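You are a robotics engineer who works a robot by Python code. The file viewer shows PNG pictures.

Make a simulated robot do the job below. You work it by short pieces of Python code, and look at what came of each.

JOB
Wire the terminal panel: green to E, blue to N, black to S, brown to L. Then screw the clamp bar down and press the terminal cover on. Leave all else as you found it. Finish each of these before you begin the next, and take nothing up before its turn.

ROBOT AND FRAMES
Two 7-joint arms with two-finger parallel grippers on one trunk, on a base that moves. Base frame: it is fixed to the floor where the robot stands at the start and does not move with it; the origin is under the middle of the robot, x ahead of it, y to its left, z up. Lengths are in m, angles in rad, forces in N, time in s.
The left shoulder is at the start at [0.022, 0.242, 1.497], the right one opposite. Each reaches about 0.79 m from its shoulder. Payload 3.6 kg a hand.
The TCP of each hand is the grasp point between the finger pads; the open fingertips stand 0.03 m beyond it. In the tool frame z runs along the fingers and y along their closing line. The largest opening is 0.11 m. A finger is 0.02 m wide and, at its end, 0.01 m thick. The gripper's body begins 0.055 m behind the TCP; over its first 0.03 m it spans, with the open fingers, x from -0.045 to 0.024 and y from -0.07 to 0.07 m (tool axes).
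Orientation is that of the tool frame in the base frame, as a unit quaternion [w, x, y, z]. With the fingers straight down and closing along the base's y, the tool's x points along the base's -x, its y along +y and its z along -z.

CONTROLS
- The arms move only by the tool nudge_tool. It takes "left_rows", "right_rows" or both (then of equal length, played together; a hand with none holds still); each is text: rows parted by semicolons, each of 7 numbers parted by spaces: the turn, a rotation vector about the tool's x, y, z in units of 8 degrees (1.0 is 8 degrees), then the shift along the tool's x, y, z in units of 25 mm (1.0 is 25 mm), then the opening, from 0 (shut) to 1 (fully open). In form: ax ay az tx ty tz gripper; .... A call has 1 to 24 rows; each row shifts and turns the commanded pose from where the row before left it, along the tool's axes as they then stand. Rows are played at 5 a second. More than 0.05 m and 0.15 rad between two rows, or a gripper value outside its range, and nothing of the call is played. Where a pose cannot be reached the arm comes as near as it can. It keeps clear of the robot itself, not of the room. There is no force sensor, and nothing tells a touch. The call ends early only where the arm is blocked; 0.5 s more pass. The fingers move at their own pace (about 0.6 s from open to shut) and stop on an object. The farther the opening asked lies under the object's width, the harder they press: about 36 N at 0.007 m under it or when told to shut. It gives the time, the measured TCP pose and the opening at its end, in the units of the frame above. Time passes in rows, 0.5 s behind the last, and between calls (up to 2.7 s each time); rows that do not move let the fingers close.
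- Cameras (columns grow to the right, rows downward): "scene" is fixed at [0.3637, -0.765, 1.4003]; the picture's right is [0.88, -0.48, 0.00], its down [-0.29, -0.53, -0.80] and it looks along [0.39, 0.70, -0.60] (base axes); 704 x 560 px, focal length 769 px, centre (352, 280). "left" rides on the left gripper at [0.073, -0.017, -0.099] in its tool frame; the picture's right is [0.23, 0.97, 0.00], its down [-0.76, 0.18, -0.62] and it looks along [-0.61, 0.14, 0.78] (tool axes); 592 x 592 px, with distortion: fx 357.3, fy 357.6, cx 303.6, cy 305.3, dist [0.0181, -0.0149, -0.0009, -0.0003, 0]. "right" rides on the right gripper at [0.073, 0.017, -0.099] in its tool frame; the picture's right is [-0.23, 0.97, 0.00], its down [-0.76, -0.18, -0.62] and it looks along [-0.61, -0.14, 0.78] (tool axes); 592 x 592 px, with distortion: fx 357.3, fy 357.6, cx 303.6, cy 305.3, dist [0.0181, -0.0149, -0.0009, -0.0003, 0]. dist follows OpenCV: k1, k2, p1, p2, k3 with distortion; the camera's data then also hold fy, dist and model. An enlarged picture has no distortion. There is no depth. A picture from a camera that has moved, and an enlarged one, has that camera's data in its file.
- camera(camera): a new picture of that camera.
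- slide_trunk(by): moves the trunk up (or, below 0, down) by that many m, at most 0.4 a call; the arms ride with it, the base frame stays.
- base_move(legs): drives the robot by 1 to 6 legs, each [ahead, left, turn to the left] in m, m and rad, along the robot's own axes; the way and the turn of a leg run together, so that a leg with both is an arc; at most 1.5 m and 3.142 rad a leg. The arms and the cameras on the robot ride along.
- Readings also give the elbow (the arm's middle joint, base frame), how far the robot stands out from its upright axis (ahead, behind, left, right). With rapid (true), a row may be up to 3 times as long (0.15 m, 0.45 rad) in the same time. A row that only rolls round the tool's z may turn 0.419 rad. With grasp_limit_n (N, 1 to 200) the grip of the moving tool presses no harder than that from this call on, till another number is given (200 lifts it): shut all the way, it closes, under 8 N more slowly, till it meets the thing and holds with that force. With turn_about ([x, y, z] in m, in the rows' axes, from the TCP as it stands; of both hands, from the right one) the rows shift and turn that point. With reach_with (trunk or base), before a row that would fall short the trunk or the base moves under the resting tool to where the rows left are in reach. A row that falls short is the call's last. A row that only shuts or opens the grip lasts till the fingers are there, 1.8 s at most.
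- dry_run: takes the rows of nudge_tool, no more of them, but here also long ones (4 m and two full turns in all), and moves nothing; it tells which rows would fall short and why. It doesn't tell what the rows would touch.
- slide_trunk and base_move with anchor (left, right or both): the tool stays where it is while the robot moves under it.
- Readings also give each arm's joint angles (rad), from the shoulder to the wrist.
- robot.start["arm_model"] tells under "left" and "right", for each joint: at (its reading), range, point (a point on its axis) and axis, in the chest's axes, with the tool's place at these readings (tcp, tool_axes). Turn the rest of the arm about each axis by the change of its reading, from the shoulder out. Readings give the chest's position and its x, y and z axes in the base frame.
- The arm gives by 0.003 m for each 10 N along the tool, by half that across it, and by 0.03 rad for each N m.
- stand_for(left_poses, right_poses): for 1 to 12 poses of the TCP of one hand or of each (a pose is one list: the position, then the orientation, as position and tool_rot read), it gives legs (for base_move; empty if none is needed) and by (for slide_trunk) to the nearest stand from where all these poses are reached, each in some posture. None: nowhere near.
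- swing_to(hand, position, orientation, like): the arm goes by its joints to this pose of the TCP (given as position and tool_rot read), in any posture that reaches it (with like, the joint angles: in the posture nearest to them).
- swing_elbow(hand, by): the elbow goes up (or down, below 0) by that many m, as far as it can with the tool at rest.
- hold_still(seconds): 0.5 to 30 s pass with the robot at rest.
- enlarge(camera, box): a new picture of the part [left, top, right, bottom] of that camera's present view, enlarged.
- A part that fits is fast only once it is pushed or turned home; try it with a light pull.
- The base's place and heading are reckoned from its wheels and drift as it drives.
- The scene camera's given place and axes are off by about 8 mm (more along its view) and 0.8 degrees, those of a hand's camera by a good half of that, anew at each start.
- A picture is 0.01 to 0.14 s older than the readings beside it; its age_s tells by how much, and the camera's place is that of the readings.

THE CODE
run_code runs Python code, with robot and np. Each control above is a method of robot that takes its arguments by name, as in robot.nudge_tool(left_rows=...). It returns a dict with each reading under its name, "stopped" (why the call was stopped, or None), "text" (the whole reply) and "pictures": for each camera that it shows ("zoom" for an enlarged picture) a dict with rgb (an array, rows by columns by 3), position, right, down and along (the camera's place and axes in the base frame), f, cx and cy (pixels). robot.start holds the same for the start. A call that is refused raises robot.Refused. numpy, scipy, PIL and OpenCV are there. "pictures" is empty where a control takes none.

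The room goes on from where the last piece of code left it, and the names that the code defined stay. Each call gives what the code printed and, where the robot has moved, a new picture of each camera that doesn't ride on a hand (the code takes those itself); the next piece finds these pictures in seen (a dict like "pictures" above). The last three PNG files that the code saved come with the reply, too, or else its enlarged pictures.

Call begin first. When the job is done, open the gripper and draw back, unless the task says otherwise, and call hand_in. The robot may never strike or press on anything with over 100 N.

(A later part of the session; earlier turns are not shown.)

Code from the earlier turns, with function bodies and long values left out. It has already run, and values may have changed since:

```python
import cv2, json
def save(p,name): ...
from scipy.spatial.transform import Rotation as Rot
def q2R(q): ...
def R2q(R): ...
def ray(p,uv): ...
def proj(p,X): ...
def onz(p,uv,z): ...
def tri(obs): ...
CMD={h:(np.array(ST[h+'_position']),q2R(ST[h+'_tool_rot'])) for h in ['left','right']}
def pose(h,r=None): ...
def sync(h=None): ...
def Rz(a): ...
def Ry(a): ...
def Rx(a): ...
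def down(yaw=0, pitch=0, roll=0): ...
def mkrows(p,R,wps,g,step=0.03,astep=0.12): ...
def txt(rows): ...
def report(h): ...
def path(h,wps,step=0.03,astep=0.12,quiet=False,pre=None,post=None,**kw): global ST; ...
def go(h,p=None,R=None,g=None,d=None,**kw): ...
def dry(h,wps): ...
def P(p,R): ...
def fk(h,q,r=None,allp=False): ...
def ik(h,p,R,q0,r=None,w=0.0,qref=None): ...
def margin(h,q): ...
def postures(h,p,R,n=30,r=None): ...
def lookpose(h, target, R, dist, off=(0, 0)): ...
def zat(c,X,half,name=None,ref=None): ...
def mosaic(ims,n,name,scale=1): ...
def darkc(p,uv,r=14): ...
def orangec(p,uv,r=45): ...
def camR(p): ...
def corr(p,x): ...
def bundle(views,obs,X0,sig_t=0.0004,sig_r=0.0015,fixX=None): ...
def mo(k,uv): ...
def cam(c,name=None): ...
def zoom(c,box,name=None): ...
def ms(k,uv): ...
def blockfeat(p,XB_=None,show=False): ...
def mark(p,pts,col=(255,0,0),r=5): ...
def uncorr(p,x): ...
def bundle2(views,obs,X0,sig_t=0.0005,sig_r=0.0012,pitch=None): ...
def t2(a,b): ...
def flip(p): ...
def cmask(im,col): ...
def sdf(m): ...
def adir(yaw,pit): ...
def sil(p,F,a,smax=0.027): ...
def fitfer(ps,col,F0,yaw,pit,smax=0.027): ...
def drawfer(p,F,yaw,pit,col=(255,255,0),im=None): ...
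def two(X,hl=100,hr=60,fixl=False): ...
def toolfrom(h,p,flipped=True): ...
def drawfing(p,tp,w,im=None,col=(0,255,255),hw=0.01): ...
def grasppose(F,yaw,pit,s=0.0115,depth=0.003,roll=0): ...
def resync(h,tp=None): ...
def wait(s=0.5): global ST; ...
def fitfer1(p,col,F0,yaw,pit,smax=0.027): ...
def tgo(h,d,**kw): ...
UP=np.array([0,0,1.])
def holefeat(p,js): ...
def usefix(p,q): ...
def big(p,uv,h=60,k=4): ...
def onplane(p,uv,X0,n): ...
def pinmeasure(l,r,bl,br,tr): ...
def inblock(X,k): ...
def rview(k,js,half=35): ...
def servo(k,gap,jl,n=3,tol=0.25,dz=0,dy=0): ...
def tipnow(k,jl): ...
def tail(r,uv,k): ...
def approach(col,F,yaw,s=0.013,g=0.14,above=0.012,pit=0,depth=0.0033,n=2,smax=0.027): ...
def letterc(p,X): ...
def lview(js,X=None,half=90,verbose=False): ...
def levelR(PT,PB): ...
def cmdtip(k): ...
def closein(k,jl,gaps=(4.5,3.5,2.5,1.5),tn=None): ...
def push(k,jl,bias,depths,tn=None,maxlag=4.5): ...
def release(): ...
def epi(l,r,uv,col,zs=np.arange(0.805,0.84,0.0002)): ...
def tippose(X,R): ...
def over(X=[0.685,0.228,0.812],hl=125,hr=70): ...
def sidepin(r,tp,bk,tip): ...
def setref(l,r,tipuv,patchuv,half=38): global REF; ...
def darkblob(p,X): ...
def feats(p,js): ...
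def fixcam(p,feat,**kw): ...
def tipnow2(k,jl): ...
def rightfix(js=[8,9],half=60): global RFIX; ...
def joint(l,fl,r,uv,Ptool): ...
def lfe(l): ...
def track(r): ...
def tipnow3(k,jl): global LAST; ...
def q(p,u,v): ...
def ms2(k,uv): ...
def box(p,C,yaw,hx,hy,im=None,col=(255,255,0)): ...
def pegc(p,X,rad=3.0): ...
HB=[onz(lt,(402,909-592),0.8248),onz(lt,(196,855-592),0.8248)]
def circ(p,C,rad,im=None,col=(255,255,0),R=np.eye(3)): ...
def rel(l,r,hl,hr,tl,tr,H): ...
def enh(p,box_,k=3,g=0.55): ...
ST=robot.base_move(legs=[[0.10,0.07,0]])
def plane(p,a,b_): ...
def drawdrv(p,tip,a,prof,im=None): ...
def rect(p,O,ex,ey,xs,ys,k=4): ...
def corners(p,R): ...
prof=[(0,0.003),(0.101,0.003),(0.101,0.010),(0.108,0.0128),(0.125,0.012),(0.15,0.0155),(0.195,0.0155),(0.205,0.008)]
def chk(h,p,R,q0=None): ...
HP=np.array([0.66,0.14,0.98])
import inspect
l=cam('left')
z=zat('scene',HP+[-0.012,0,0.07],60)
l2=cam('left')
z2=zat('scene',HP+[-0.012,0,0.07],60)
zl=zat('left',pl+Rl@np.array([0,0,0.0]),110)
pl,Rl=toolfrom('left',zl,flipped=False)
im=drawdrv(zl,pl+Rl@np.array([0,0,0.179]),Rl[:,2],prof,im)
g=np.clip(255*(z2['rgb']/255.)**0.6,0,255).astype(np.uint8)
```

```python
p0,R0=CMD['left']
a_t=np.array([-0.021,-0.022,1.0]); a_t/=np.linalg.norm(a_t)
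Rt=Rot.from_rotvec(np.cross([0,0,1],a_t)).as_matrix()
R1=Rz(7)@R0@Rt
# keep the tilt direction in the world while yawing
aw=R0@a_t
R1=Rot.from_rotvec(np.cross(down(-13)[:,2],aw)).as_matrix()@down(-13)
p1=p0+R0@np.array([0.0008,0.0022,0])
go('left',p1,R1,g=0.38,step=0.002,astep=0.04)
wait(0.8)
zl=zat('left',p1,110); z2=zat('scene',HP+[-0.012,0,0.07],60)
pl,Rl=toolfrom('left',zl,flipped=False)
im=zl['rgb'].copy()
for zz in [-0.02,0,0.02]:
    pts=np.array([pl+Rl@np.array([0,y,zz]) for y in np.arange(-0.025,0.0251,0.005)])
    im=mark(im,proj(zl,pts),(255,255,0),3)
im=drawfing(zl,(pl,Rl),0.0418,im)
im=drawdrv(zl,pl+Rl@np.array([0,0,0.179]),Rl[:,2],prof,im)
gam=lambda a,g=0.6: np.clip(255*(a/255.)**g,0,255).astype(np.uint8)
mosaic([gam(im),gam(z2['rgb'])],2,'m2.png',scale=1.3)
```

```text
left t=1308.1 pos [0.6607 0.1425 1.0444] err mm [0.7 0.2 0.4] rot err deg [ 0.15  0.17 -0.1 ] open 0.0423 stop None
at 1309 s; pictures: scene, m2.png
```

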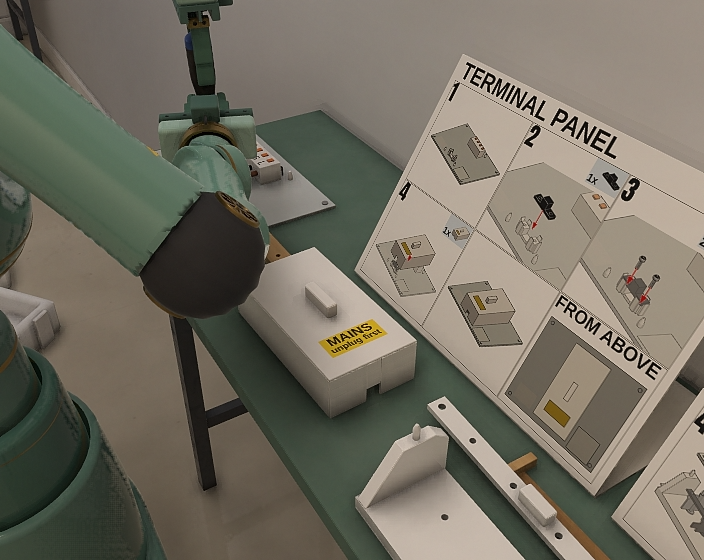

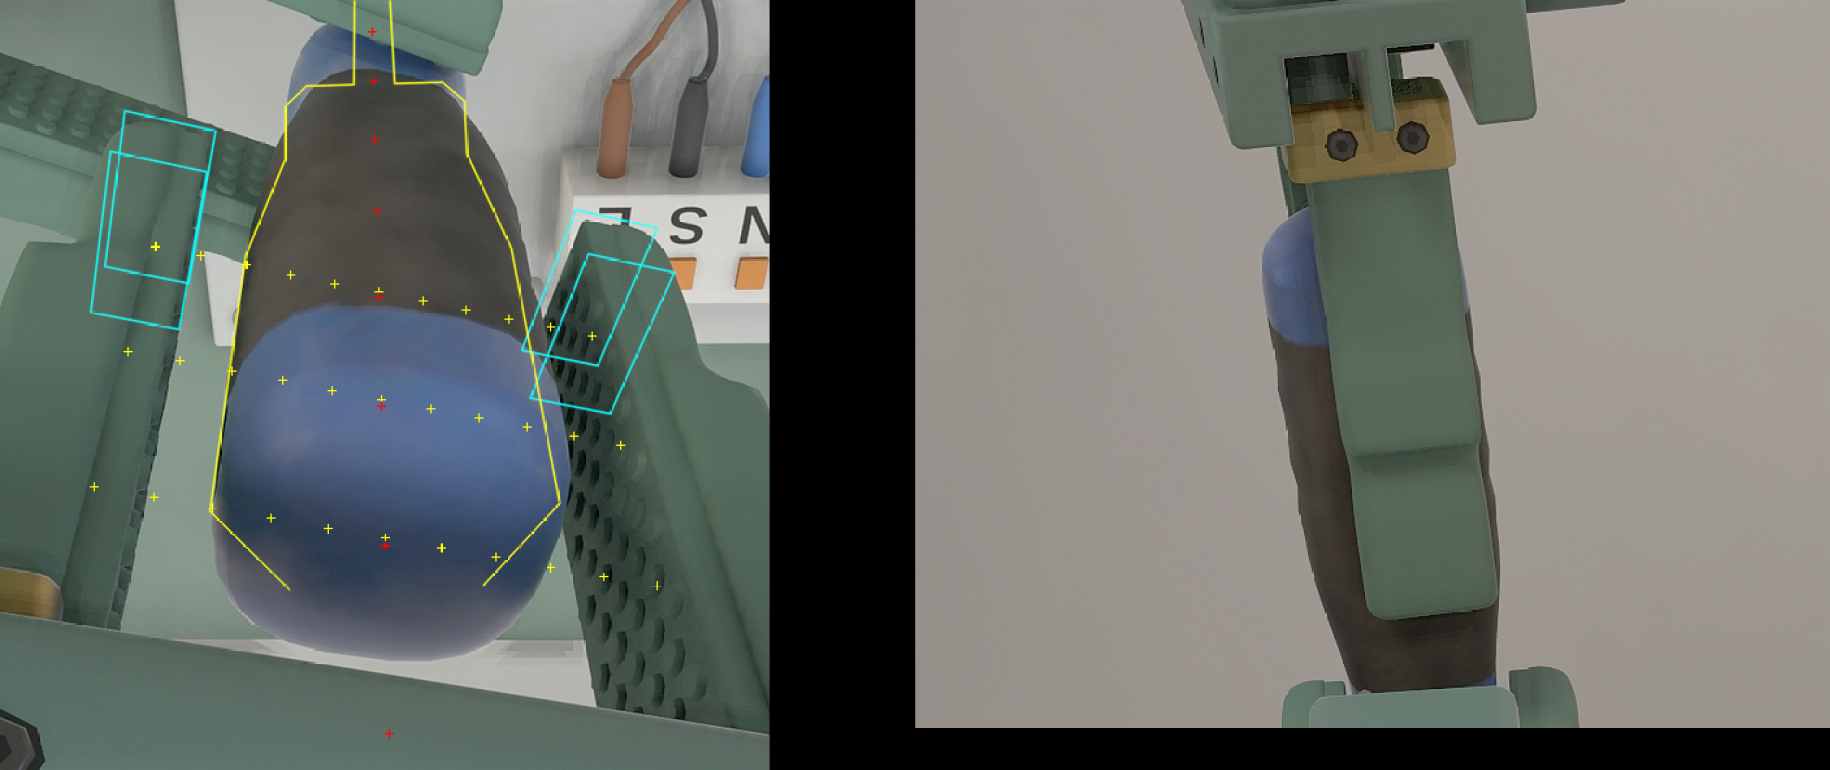

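```python
tgo('left',[0.0009,0.0003,0])
wait(0.5)
go('left',g=0,grasp_limit_n=20)
wait(1.0); report('left')
go('left',g=0,grasp_limit_n=200)
wait(0.7); report('left'); report('right')
zl=zat('left',p1,110); z2=zat('scene',HP+[-0.012,0,0.07],60)
pl,Rl=toolfrom('left',zl,flipped=False)
im=drawdrv(zl,pl+Rl@np.array([0,0,0.179]),Rl[:,2],prof)
mosaic([gam(im),gam(z2['rgb'])],2,'m2.png',scale=1.3)
```

```text
left t=1309.4 pos [0.6592 0.1426 1.0454] err mm [ 0.  -0.2  1.4] rot err deg [ 0.15  0.17 -0.1 ] open 0.0423 stop None
left t=1311.1 pos [0.6594 0.143  1.0458] err mm [0.2 0.2 1.8] rot err deg [ 0.04  0.18 -0.1 ] open 0.0296 stop None
left t=1312.1 pos [0.6594 0.1425 1.0454] err mm [ 0.2 -0.3  1.4] rot err deg [-0.06  0.31 -0.22] open 0.0296 stop None
left t=1312.5 pos [0.6591 0.1426 1.0453] err mm [-0.1 -0.2  1.3] rot err deg [-0.19  0.21 -0.22] open 0.0295 stop None
left t=1313.2 pos [0.6591 0.1426 1.0453] err mm [-0.1 -0.2  1.3] rot err deg [-0.19  0.21 -0.33] open 0.0295 stop None
right t=1313.2 pos [0.6515 0.119  0.9789] err mm [-1.5 -1.7 -1.1] rot err deg [-0.22 -0.25  0.26] open 0.0263 stop None
at 1313 s; pictures: scene, m2.png
```

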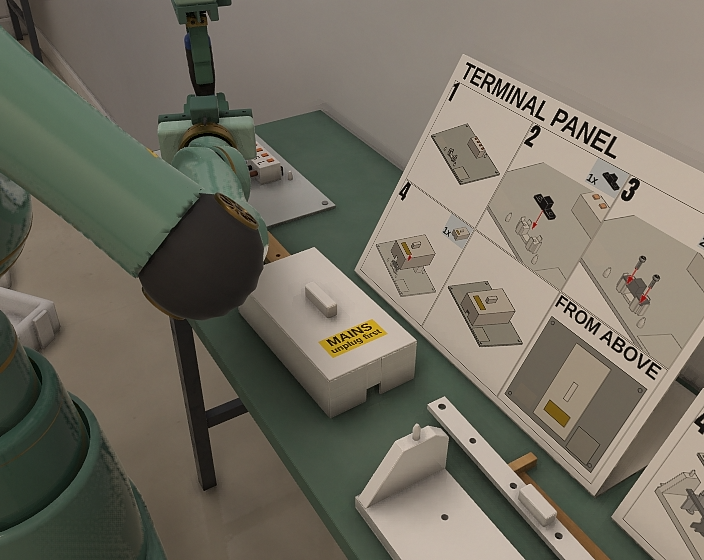

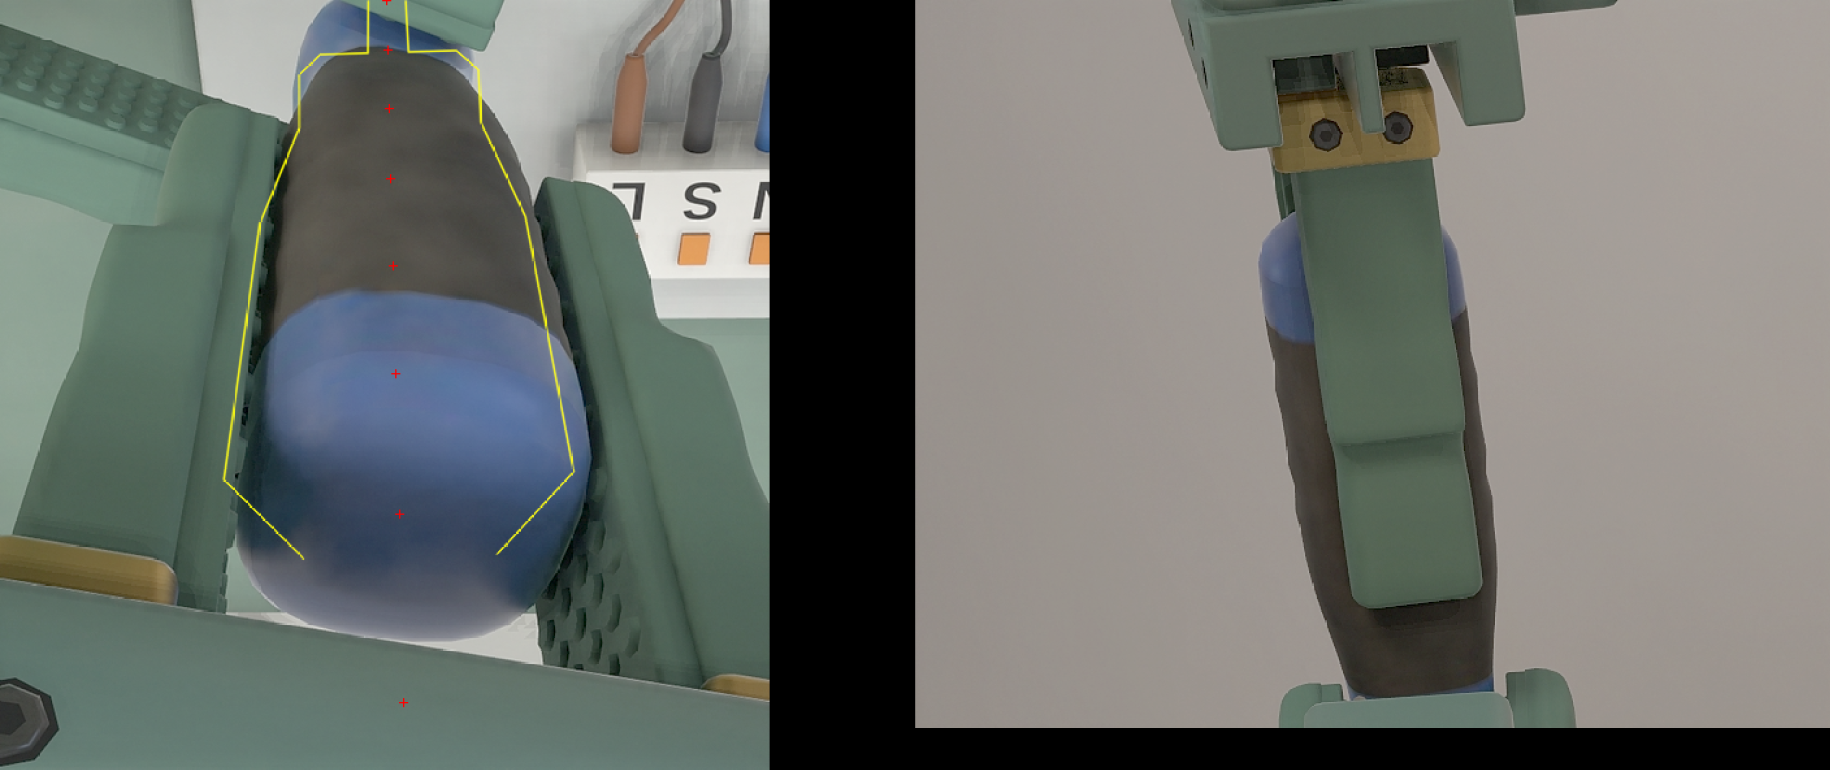

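```python
HANDOVER=dict(left=(CMD['left'][0].copy(),CMD['left'][1].copy()),right=(CMD['right'][0].copy(),CMD['right'][1].copy()))
go('right',g=0.45); wait(0.5); report('left')
tgo('right',[0,0,-0.07],step=0.01)
wait(0.5)
r=cam('right'); l=cam('left')
mosaic([r,l],2,'m2.png')
print(ST['text'] if 'text' in ST else '')
```

```text
right t=1313.8 pos [0.6521 0.1188 0.9793] err mm [-0.9 -1.9 -0.7] rot err deg [-0.27 -0.19  0.08] open 0.0493 stop None
left t=1314.3 pos [0.659  0.1429 1.0457] err mm [-0.2  0.1  1.7] rot err deg [-0.08  0.19 -0.22] open 0.0295 stop None
right t=1316.1 pos [0.6289 0.0548 0.9778] err mm [-0.1 -0.2 -2.2] rot err deg [-0.33 -0.23  0.14] open 0.0493 stop None
time_s: 1316.6
left_position: [0.659, 0.1428, 1.0457]
left_tool_rot: [0.006, 0.115, 0.993, -0.014]
left_opening: 0.0295
left_joint angles: [1.395, 0.311, -1.333, 1.899, 2.142, -2.204, 2.082]
left_elbow: [0.6187, 0.4291, 1.1774]
right_position: [0.6294, 0.055, 0.9783]
right_tool_rot: [0.58, -0.408, 0.579, 0.403]
right_opening: 0.0493
right_joint angles: [0.918, 0.962, -1.688, 2.04, 0.805, 0.469, -0.232]
right_elbow: [0.4668, -0.3627, 1.1146]
trunk travel left (down, up): [-0.368, 0.396]
robot x, y, heading: [0.2628, 0.1199, -0.0]
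stands out: [0.448, 0.315, 0.37, 0.547]
chest position: [0.3023, 0.119, 1.2537]
chest axes: [[0.9955, 0.0, -0.0946], [0.0, 1.0, 0.0001], [0.0946, -0.0001, 0.9955]]
at 1317 s; pictures: scene, m2.png
```

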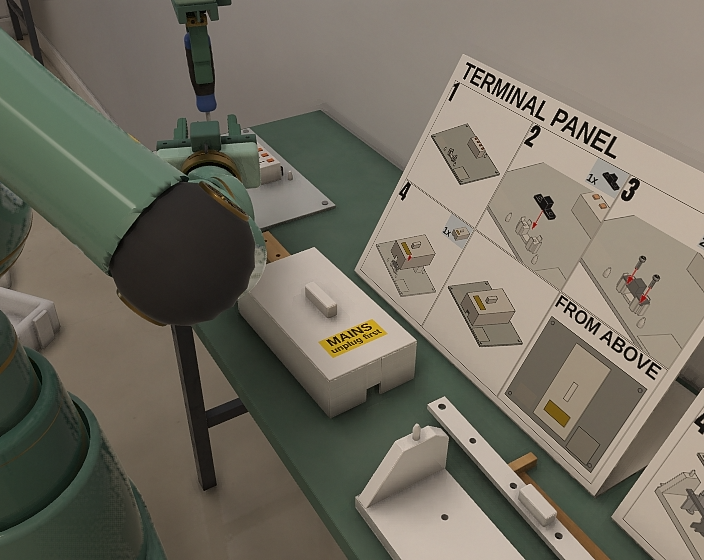

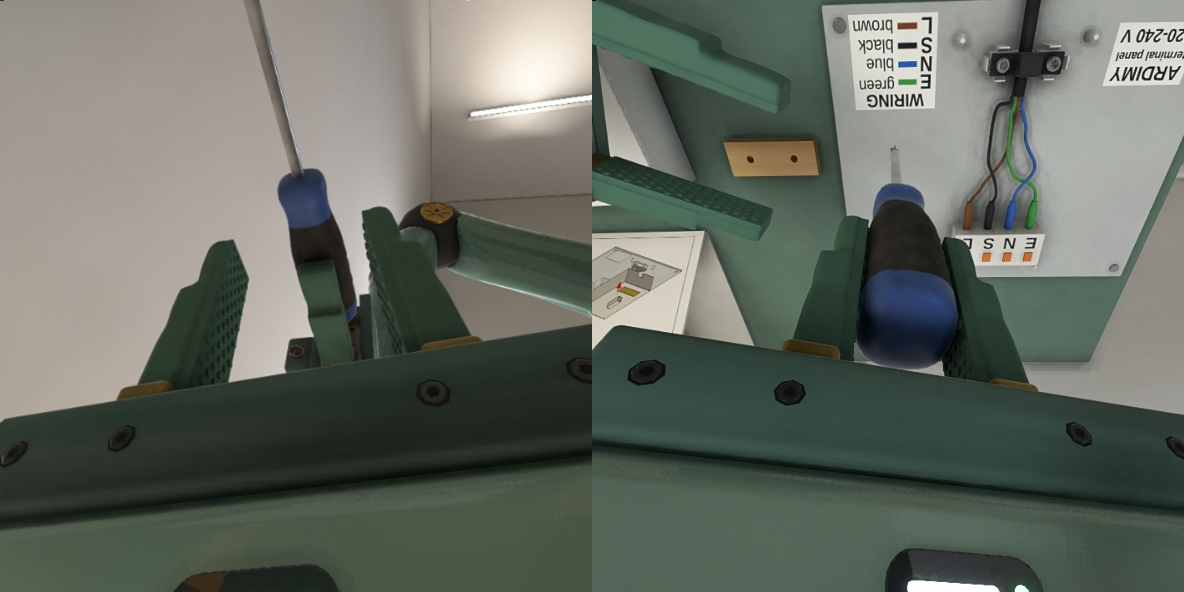

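```python
print(dry('left',[(np.array([0.66,0.142,1.125]),down(-13))]))
go('left',[0.66,0.142,1.125],down(-13),step=0.01); wait(0.7)
pl,Rl=pose('left'); tip=pl+Rl@np.array([0,0,0.179])
zr=flip(zat('right',tip+UP*0.005,30)); zl=zat('left',tip,30)
mosaic([mark(zr['rgb'].copy(),proj(zr,tip),(255,0,0),5),mark(zl['rgb'].copy(),proj(zl,tip),(255,0,0),5)],2,'m2.png')
```

```text
every row is in reach
None
left t=1318.7 pos [0.6599 0.1408 1.1244] err mm [-0.1 -1.2 -0.6] rot err deg [ 0.05  0.46 -0.21] open 0.0295 stop None
at 1319 s; pictures: scene, m2.png
```

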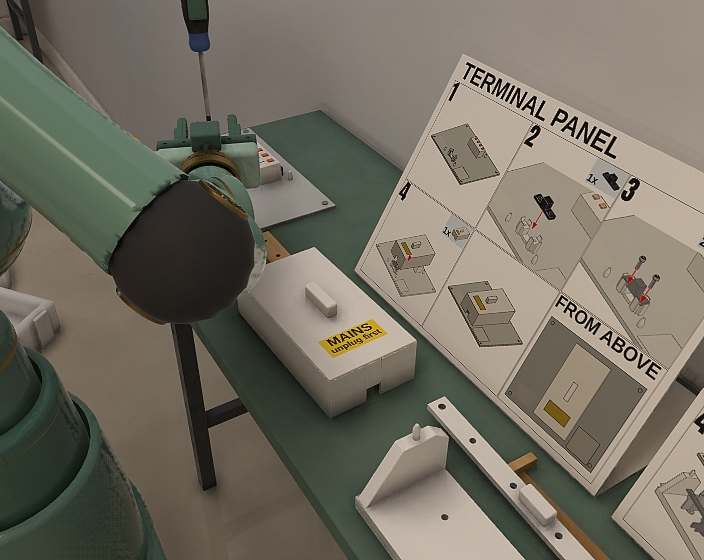

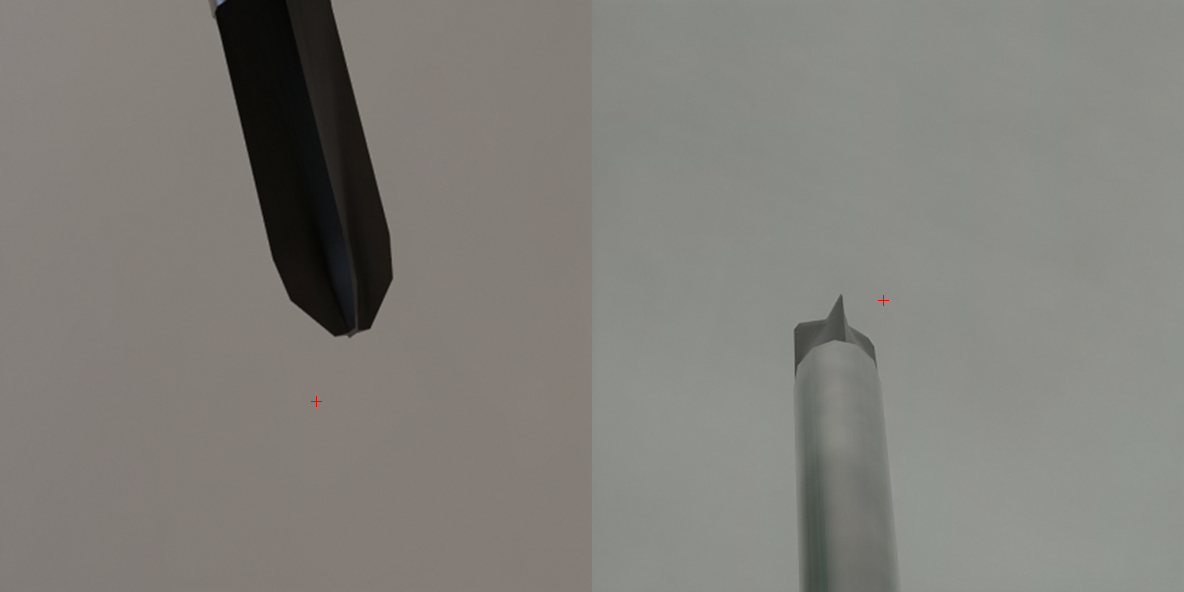

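```python
P0=np.array([0.66,0.142,1.125])
def rollto(yaw0,yaw1,P,step=20,**kw):
    n=max(1,int(np.ceil(abs(yaw1-yaw0)/step)))
    return path('left',[(P,down(yaw0+(yaw1-yaw0)*(i+1)/n)) for i in range(n)],astep=0.41,**kw)
ref=cam('right'); tip0=tip.copy()
CAL=[]
yaw=-13
for y1 in [-13,-103,-193,-283]:
    if y1!=yaw:
        if not rollto(yaw,y1,P0,step=15): break
        yaw=y1; wait(0.7)
    zr=flip(zat('right',tip0+UP*0.012,40,ref=ref)); fr=flip(cam('right'))
    CAL.append((yaw,zr,fr,pose('left'),ST['left_joint angles'] if 'left_joint angles' in ST else None))
    print(CAL[-1][4])
mosaic([c[1] for c in CAL],2,'m2.png')
```

```text
[1.625, 0.284, -1.332, 1.847, 2.421, -2.26, 2.147]
left t=1321.1 pos [0.6598 0.1424 1.1254] err mm [-0.2  0.4  0.4] rot err deg [0.02 0.16 0.02] open 0.0295 stop None
[1.573, 0.272, -1.271, 1.848, 2.454, -2.37, 0.654]
left t=1323.4 pos [0.6613 0.1405 1.1237] err mm [ 1.3 -1.5 -1.3] rot err deg [ 0.03  0.23 -0.1 ] open 0.0295 stop None
[1.564, 0.267, -1.26, 1.847, 2.454, -2.384, -0.906]
left t=1325.8 pos [0.6609 0.1423 1.1263] err mm [0.9 0.3 1.3] rot err deg [-0.   -0.   -0.24] open 0.0295 stop None
[1.545, 0.262, -1.234, 1.848, 2.475, -2.431, -2.447]
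at 1326 s; pictures: scene, m2.png
```

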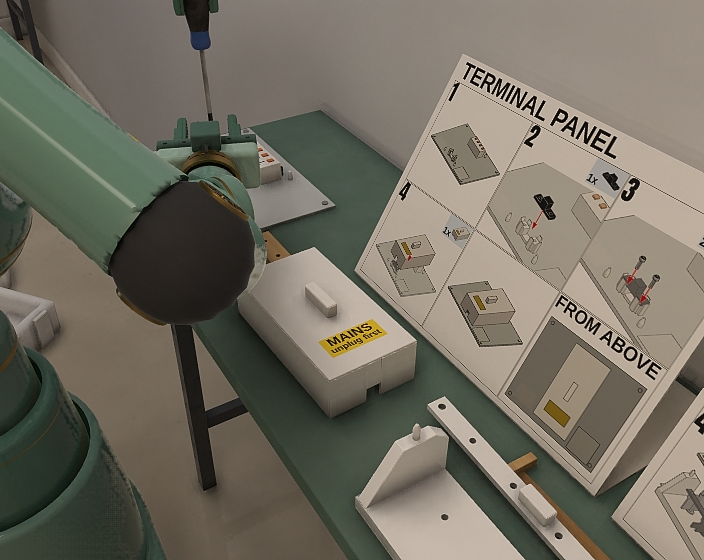

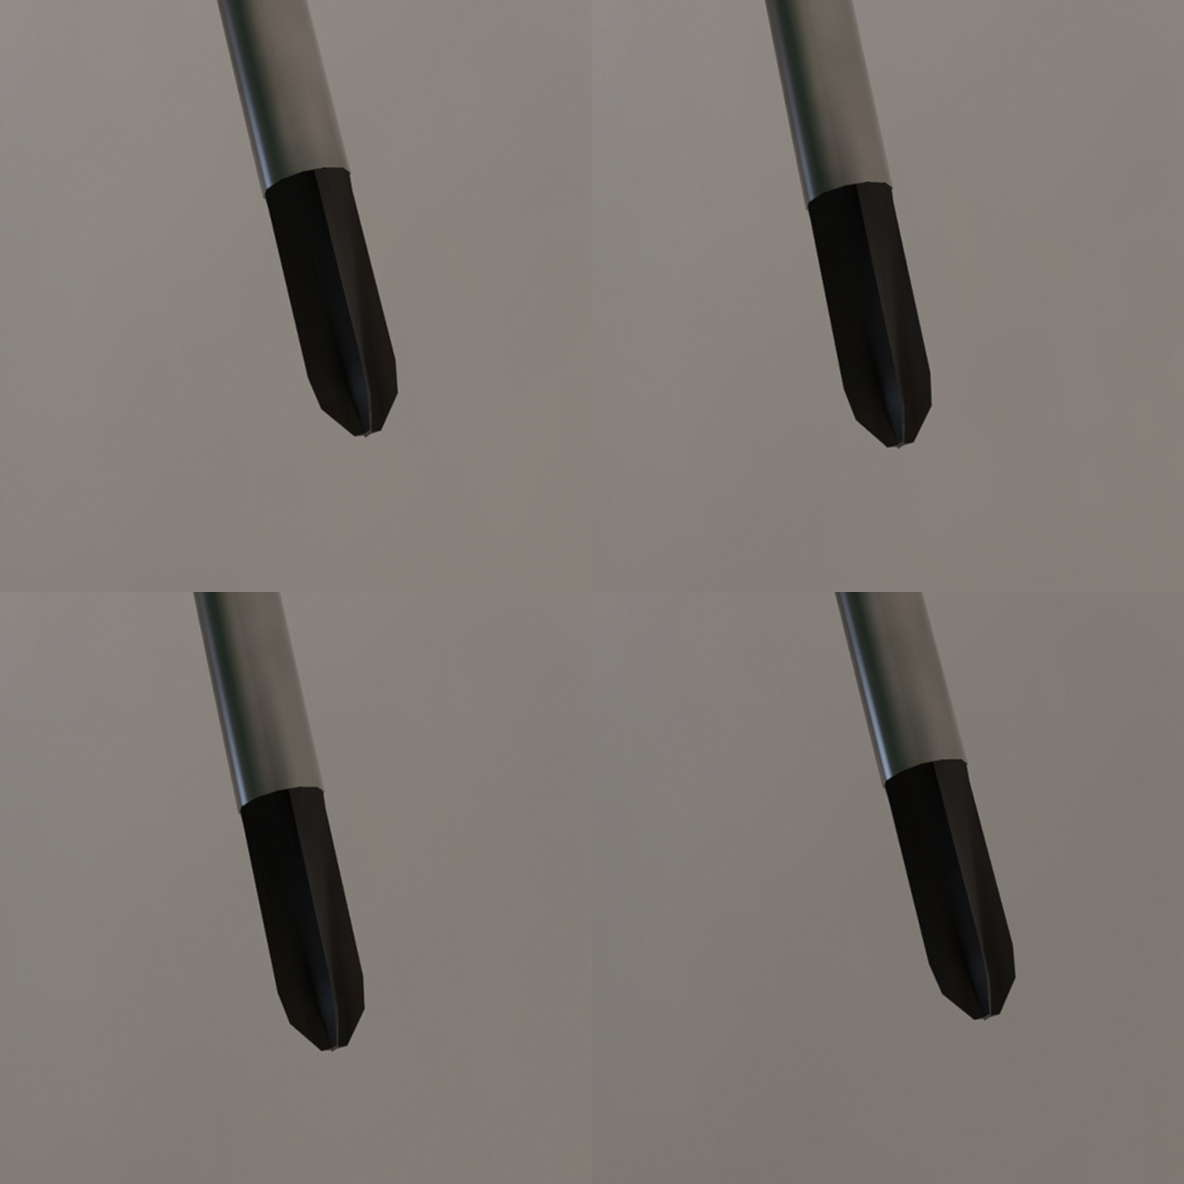

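```python
pts=[(368,434),(308,445),(334,457),(395,425)]
from scipy.optimize import least_squares
def resid(x):
    out=[]
    for c,uv in zip(CAL,pts):
        X=P0+np.array([x[3]*0.906,-x[3]*0.423,0])+down(c[0])@x[:3]
        out+=list(proj(c[1],X)[0]-uv)
    return np.array(out)
s_=least_squares(resid,[0,0,0.179,0]); print(s_.x*1000,resid(s_.x).round(1))
TT=s_.x[:3].copy()
def setdrv(TT_):
    global TT,AT,RT
    TT=np.array(TT_,float); AT=TT-np.array([0,0.0005,0]); AT/=np.linalg.norm(AT)
    ax_=np.cross([0,0,1],AT); RT=Rot.from_rotvec(ax_/np.linalg.norm(ax_)*np.arcsin(np.linalg.norm(ax_))).as_matrix()
setdrv(TT)
def dpose(tip,yaw):
    R=down(yaw)@RT.T
    return (np.array(tip)-R@TT,R)
def dwps(tip0,yaw0,tip1,yaw1,da=8.0,ds=0.02):
    n=max(1,int(np.ceil(max(abs(yaw1-yaw0)/da,np.linalg.norm(np.array(tip1)-tip0)/ds)-1e-9)))
    return [dpose(np.array(tip0)+(np.array(tip1)-tip0)*(i+1)/n,yaw0+(yaw1-yaw0)*(i+1)/n) for i in range(n)]
H0=np.array([HB[0][0],HB[0][1],0.8325]);H1=np.array([HB[1][0],HB[1][1],0.8325])
print(H0,H1)
Robs=down(75,52); pobs=lookpose('right',H0,Robs,0.235,(0,-0.40)); print(pobs, pobs+Robs@[0.073,0.017,-0.099], pobs+Robs@[0,0,0.03])
print(dry('right',[(np.array([0.59,0.05,0.96]),down(73,70)),(pobs,Robs)]))
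```

```text
[ -0.565   -3.0473 176.9864   0.5628] [-1.2 -8.1  0.1  3.3  1.3 -2.5 -0.2  7.5]
[0.6149 0.2138 0.8325] [0.6139 0.2496 0.8325]
[0.5922 0.1211 0.9147] [0.544  0.0067 0.9182] [0.5983 0.1439 0.8963]
every row is in reach
None
at 1326 s; pictures: scene
```

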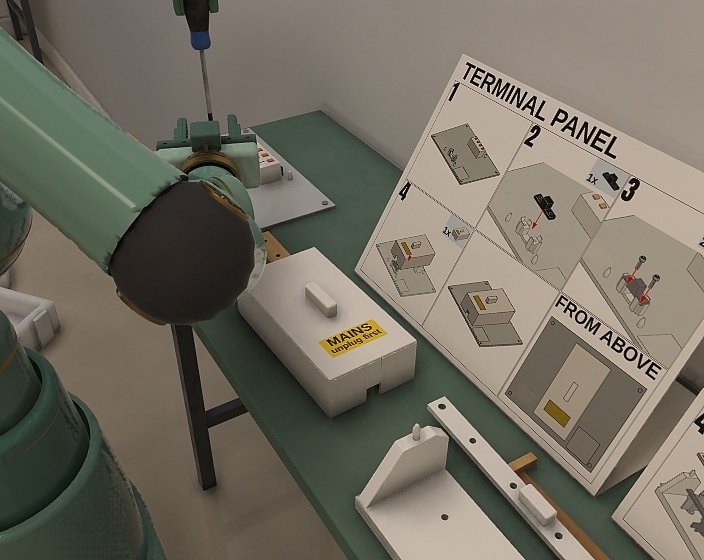

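```python
setdrv([-0.00055,-0.00325,0.177])
rollto(-283,1.6,P0,step=18)
DT=dict(tip=P0+down(1.6)@TT,yaw=1.6)
def dgo(tip=None,yaw=None,d=None,da=8.0,ds=0.02,**kw):
    t1=DT['tip'] if tip is None else np.array(tip,float)
    if d is not None: t1=t1+np.array(d,float)
    y1=DT['yaw'] if yaw is None else yaw
    ok=path('left',dwps(DT['tip'],DT['yaw'],t1,y1,da,ds),astep=0.149,step=0.04,**kw)
    if ok: DT['tip']=t1; DT['yaw']=y1
    return ok
dgo(H0+[0,0,0.10],ds=0.012)
dgo(H0+[0,0,0.02],ds=0.01)
path('right',[(np.array([0.60,0.06,0.96]),down(73,70),0.6),(pobs,Robs)],step=0.012,astep=0.06)
wait(0.7)
print(ST['left_joint angles'],ST['right_joint angles'])
r=flip(cam('right')); l=flip(cam('left'))
zr=flip(zat('right',H0+UP*0.008,40)); zl=flip(zat('left',H0+UP*0.008,30))
mosaic([r,l,zr,zl],2,'m2.png')
```

```text
left t=1330.2 pos [0.6629 0.1415 1.1258] err mm [ 2.9 -0.5  0.8] rot err deg [-0.    0.23 -0.34] open 0.0295 stop None
left t=1332.2 pos [0.6141 0.2131 1.1096] err mm [-0.8 -0.2  0.1] rot err deg [-0.19  0.38 -0.11] open 0.0295 stop None
left t=1334.2 pos [0.6146 0.2133 1.0286] err mm [-0.3  0.  -0.9] rot err deg [-0.19  0.38 -0.11] open 0.0295 stop None
right t=1337.2 pos [0.5929 0.1203 0.9131] err mm [ 0.7 -0.8 -1.6] rot err deg [ 0.18 -0.28 -0.22] open 0.0661 stop None
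[2.239, 0.304, -2.295, 2.171, 2.103, -1.031, 1.866] [0.583, 0.667, -1.211, 2.154, 0.949, -0.888, 0.195]
at 1338 s; pictures: scene, m2.png
```

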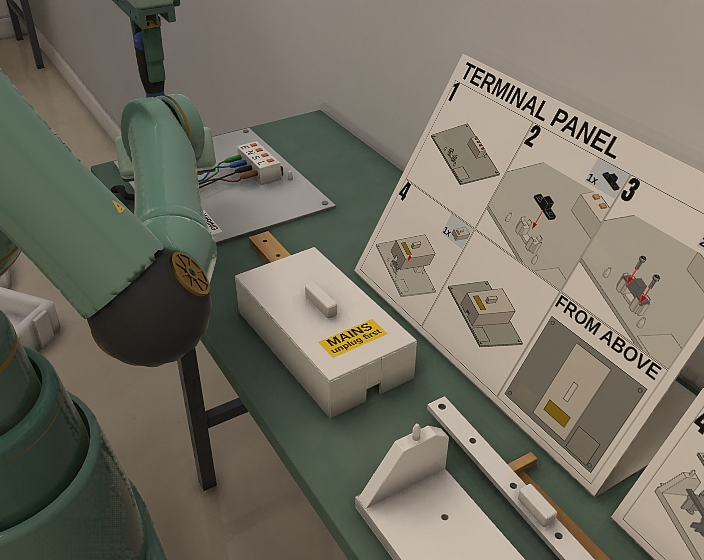

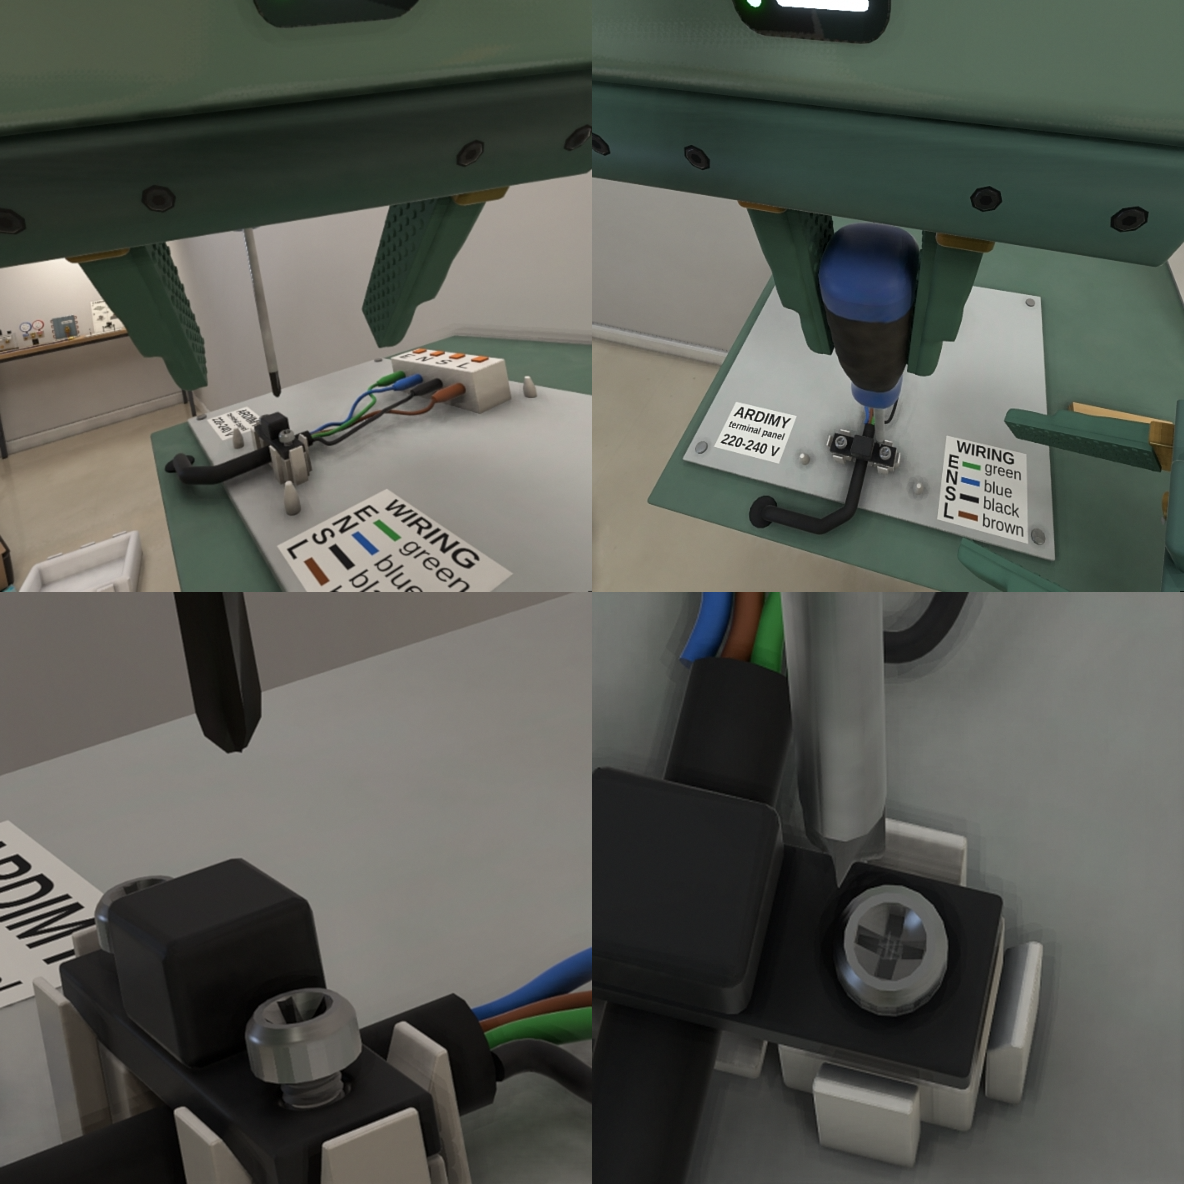

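```python
FIN=[(0,0.0009),(0.0030,0.0027),(0.0052,0.003),(0.017,0.003)]
def drawtip(p,tip,R,im=None,col=(255,255,0)):
    im=p['rgb'].copy() if im is None else im
    Rd=R@RT
    for e in ([1,0,0],[-1,0,0],[0,1,0],[0,-1,0]):
        c=np.array([tip]+[tip-Rd[:,2]*s+Rd@np.array(e)*r_ for s,r_ in FIN])
        cv2.polylines(im,[np.round(proj(p,c)*8).astype(np.int32)],False,col,1,cv2.LINE_AA,3)
    return im
pl,Rl=toolfrom('left',zl)
tipw=pl+Rl@TT
im1=drawtip(zl,tipw,Rl); im1=mark(im1,proj(zl,H0),(255,0,0),5)
im2=drawtip(zr,tipw,Rl); im2=mark(im2,proj(zr,H0),(255,0,0),5)
print(tipw)
mosaic([gam(im2),gam(im1)],2,'m2.png',scale=1.5)
```

```text
[0.6125 0.2151 0.8515]
at 1338 s; pictures: m2.png
```

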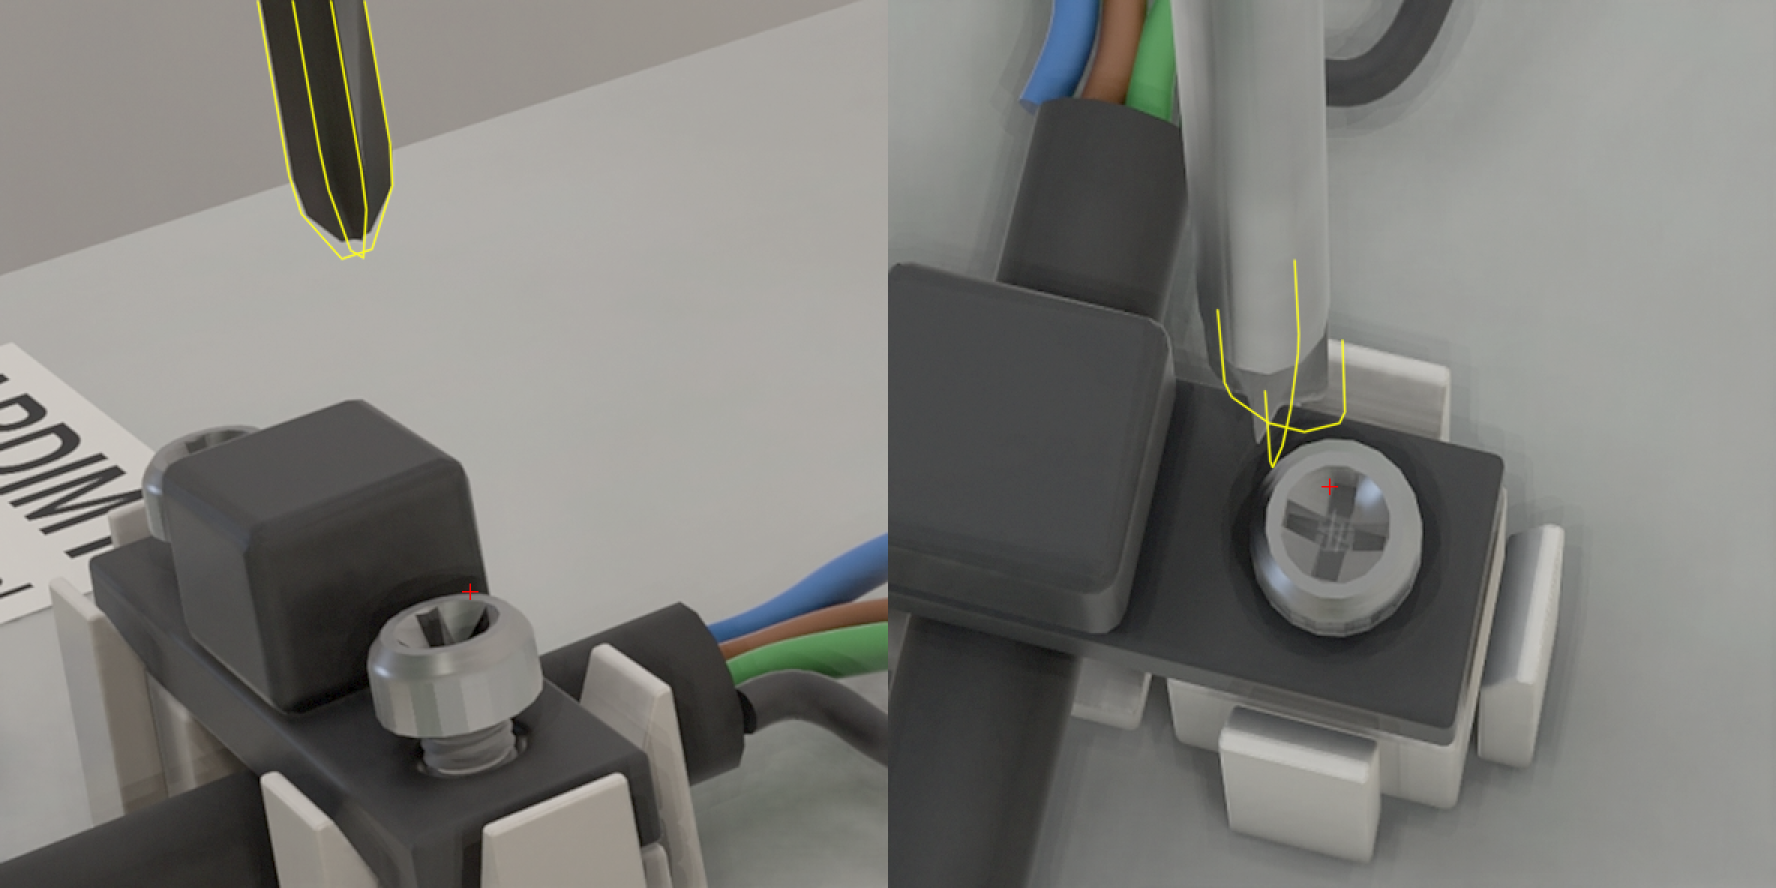

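```python
uvt=proj(zl,tipw)[0]+[-10,-16]
o_,d_=ray(zl,uvt); TTL=Rl.T@(o_+d_*np.linalg.norm(tipw-o_)-pl); print(TTL)
def tipl(p):
    a,R=toolfrom('left',p); return proj(p,a+R@TTL)[0]
e,err=rel(zl,zr,(298.7,346.7),(301.3,416.7),tipl(zl),(236.7,161),H0); print(e,err)
print(tri([q(zl,298.7,346.7),q(zr,301.3,416.7)]))
print(DT)
dgo(d=np.array([-e[0],-e[1],-(e[2]-3)])/1000,ds=0.003); wait(0.7)
def look(H,name='m2.png',half=30,scale=1.3):
    global zr,zl
    zr=flip(zat('right',H+UP*0.002,half,ref=REFR)); zl=flip(zat('left',H,30))
    im=mark(gam(zl['rgb']),tipl(zl)[None],(255,0,0),5)
    mosaic([gam(zr['rgb']),im],2,name,scale=scale)
REFR=cam('right')
look(H0,scale=1)
```

```text
[-0.0014 -0.0023  0.1767]
[-0.4   2.95 20.52] [0.0391 0.0391]
(array([0.6134, 0.2131, 0.8314]), array([0.0002, 0.0002]))
{'tip': array([0.6149, 0.2138, 0.8525]), 'yaw': 1.6}
left t=1339.5 pos [0.6159 0.2105 1.0122] err mm [0.6 0.2 0.2] rot err deg [-0.19  0.38 -0.11] open 0.0295 stop None
at 1340 s; pictures: scene, m2.png
```

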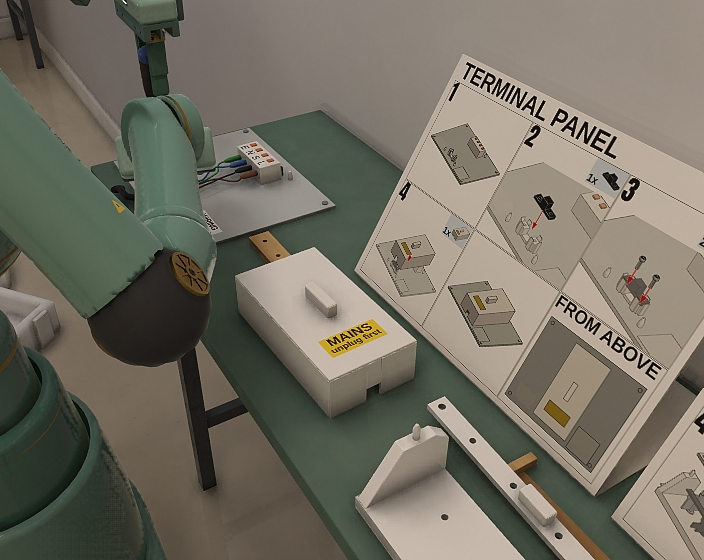

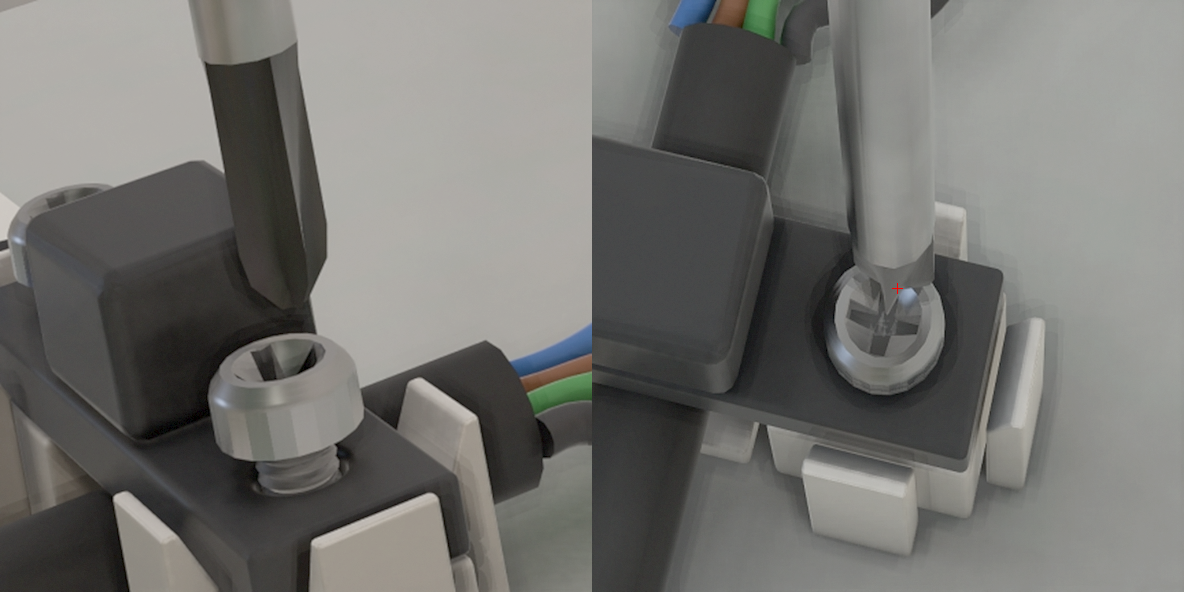

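```python
e,err=rel(zl,zr,(889,315),(285,358),tipl(zl),(294,307),H0); print(e,err)
dgo(d=np.array([-e[0],-e[1],-(e[2]-0.5)])/1000,ds=0.001); wait(0.6)
look(H0,scale=1); a=[gam(zr['rgb']),gam(zl['rgb'])]
dgo(d=[0,0,-0.003],ds=0.001); wait(0.6)
look(H0,scale=1); a+=[gam(zr['rgb']),gam(zl['rgb'])]
mosaic(a,2,'m2.png'); print(DT)
```

```text
[ 1.17 -0.29  2.9 ] [0.1052 0.1052]
left t=1341.0 pos [0.6149 0.211  1.0098] err mm [0.8 0.4 0.2] rot err deg [-0.19  0.38 -0.11] open 0.0295 stop None
left t=1342.5 pos [0.6145 0.2118 1.0078] err mm [0.4 1.2 1.2] rot err deg [-0.19  0.38 -0.11] open 0.0295 stop None
{'tip': array([0.6141, 0.2111, 0.8296]), 'yaw': 1.6}
at 1343 s; pictures: scene, m2.png
```

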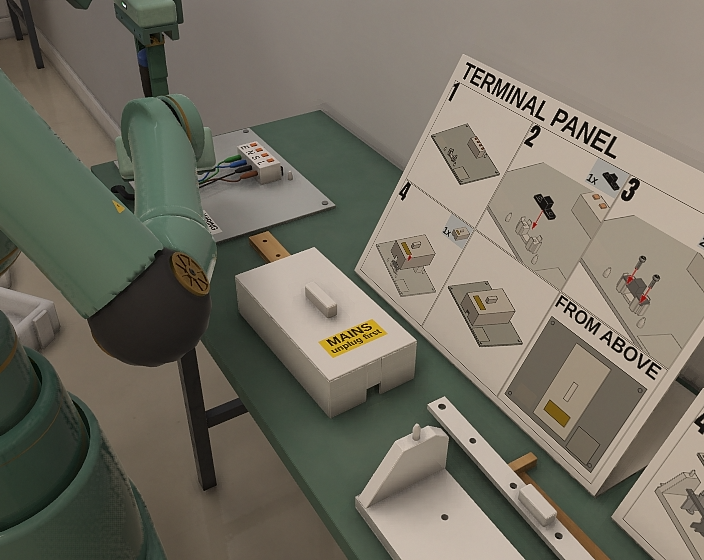

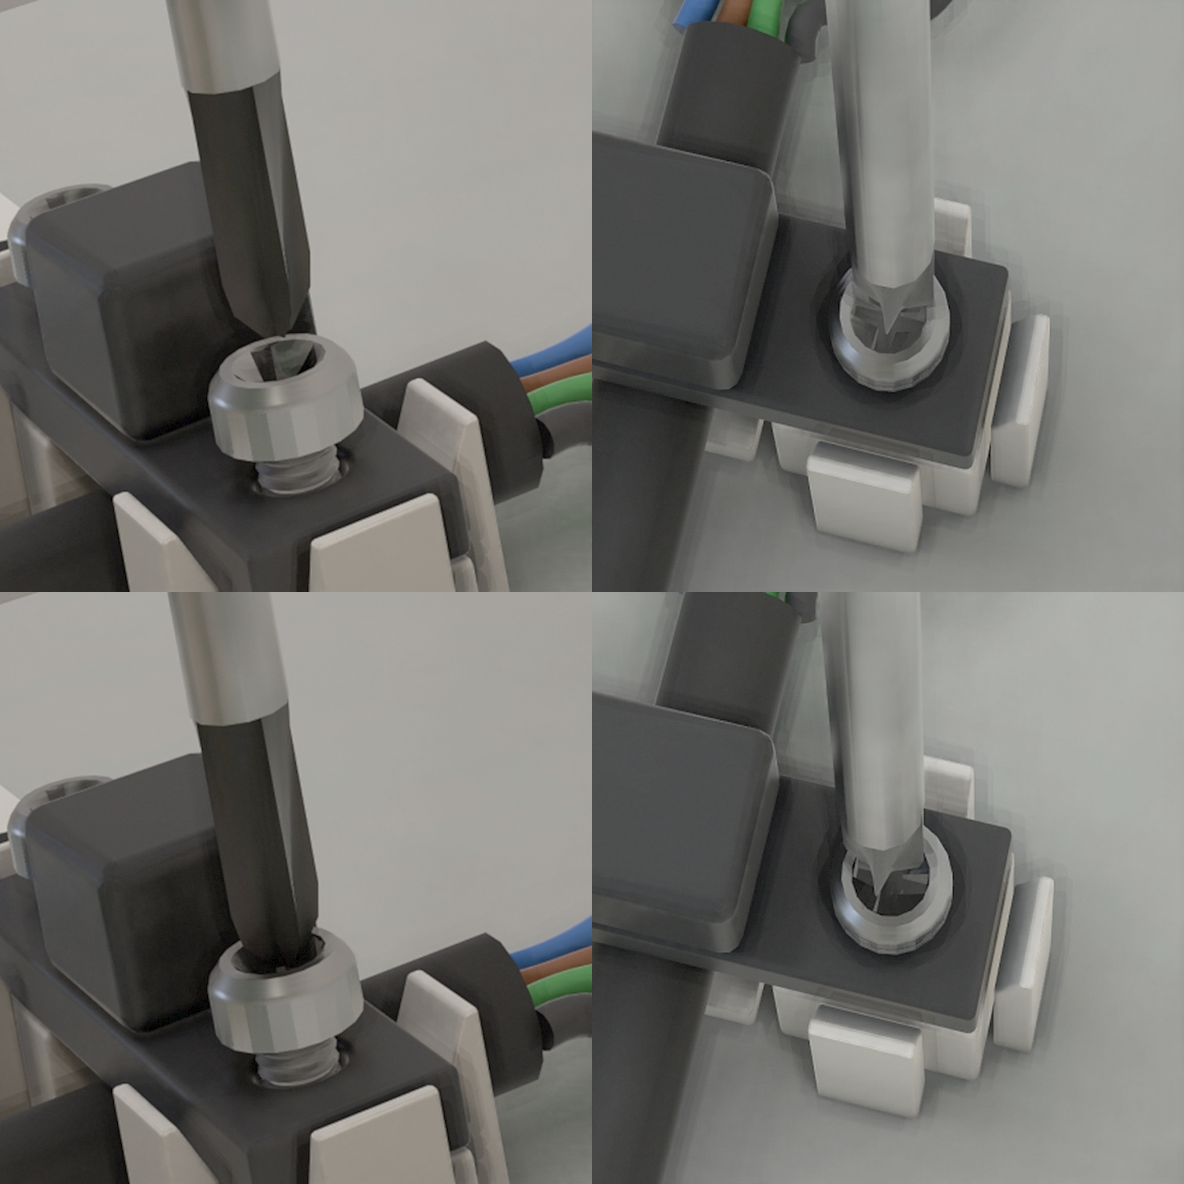

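```python
dgo(d=[0,-0.0006,-0.002],ds=0.001); wait(0.6)
look(H0,scale=1); a=[gam(zr['rgb']),gam(zl['rgb'])]
dgo(d=[0,0,-0.002],ds=0.001); wait(0.6)
look(H0,scale=1); a+=[gam(zr['rgb']),gam(zl['rgb'])]
mosaic(a,2,'m2.png'); print(DT)
```

```text
left t=1344.1 pos [0.6153 0.2113 1.0057] err mm [1.2 1.3 1.1] rot err deg [ 0.27  0.38 -0.22] open 0.0295 stop None
left t=1345.3 pos [0.6155 0.2112 1.0057] err mm [1.4 1.2 3.1] rot err deg [ 0.27  0.38 -0.22] open 0.0295 stop None
{'tip': array([0.6141, 0.2105, 0.8256]), 'yaw': 1.6}
at 1346 s; pictures: scene, m2.png
```

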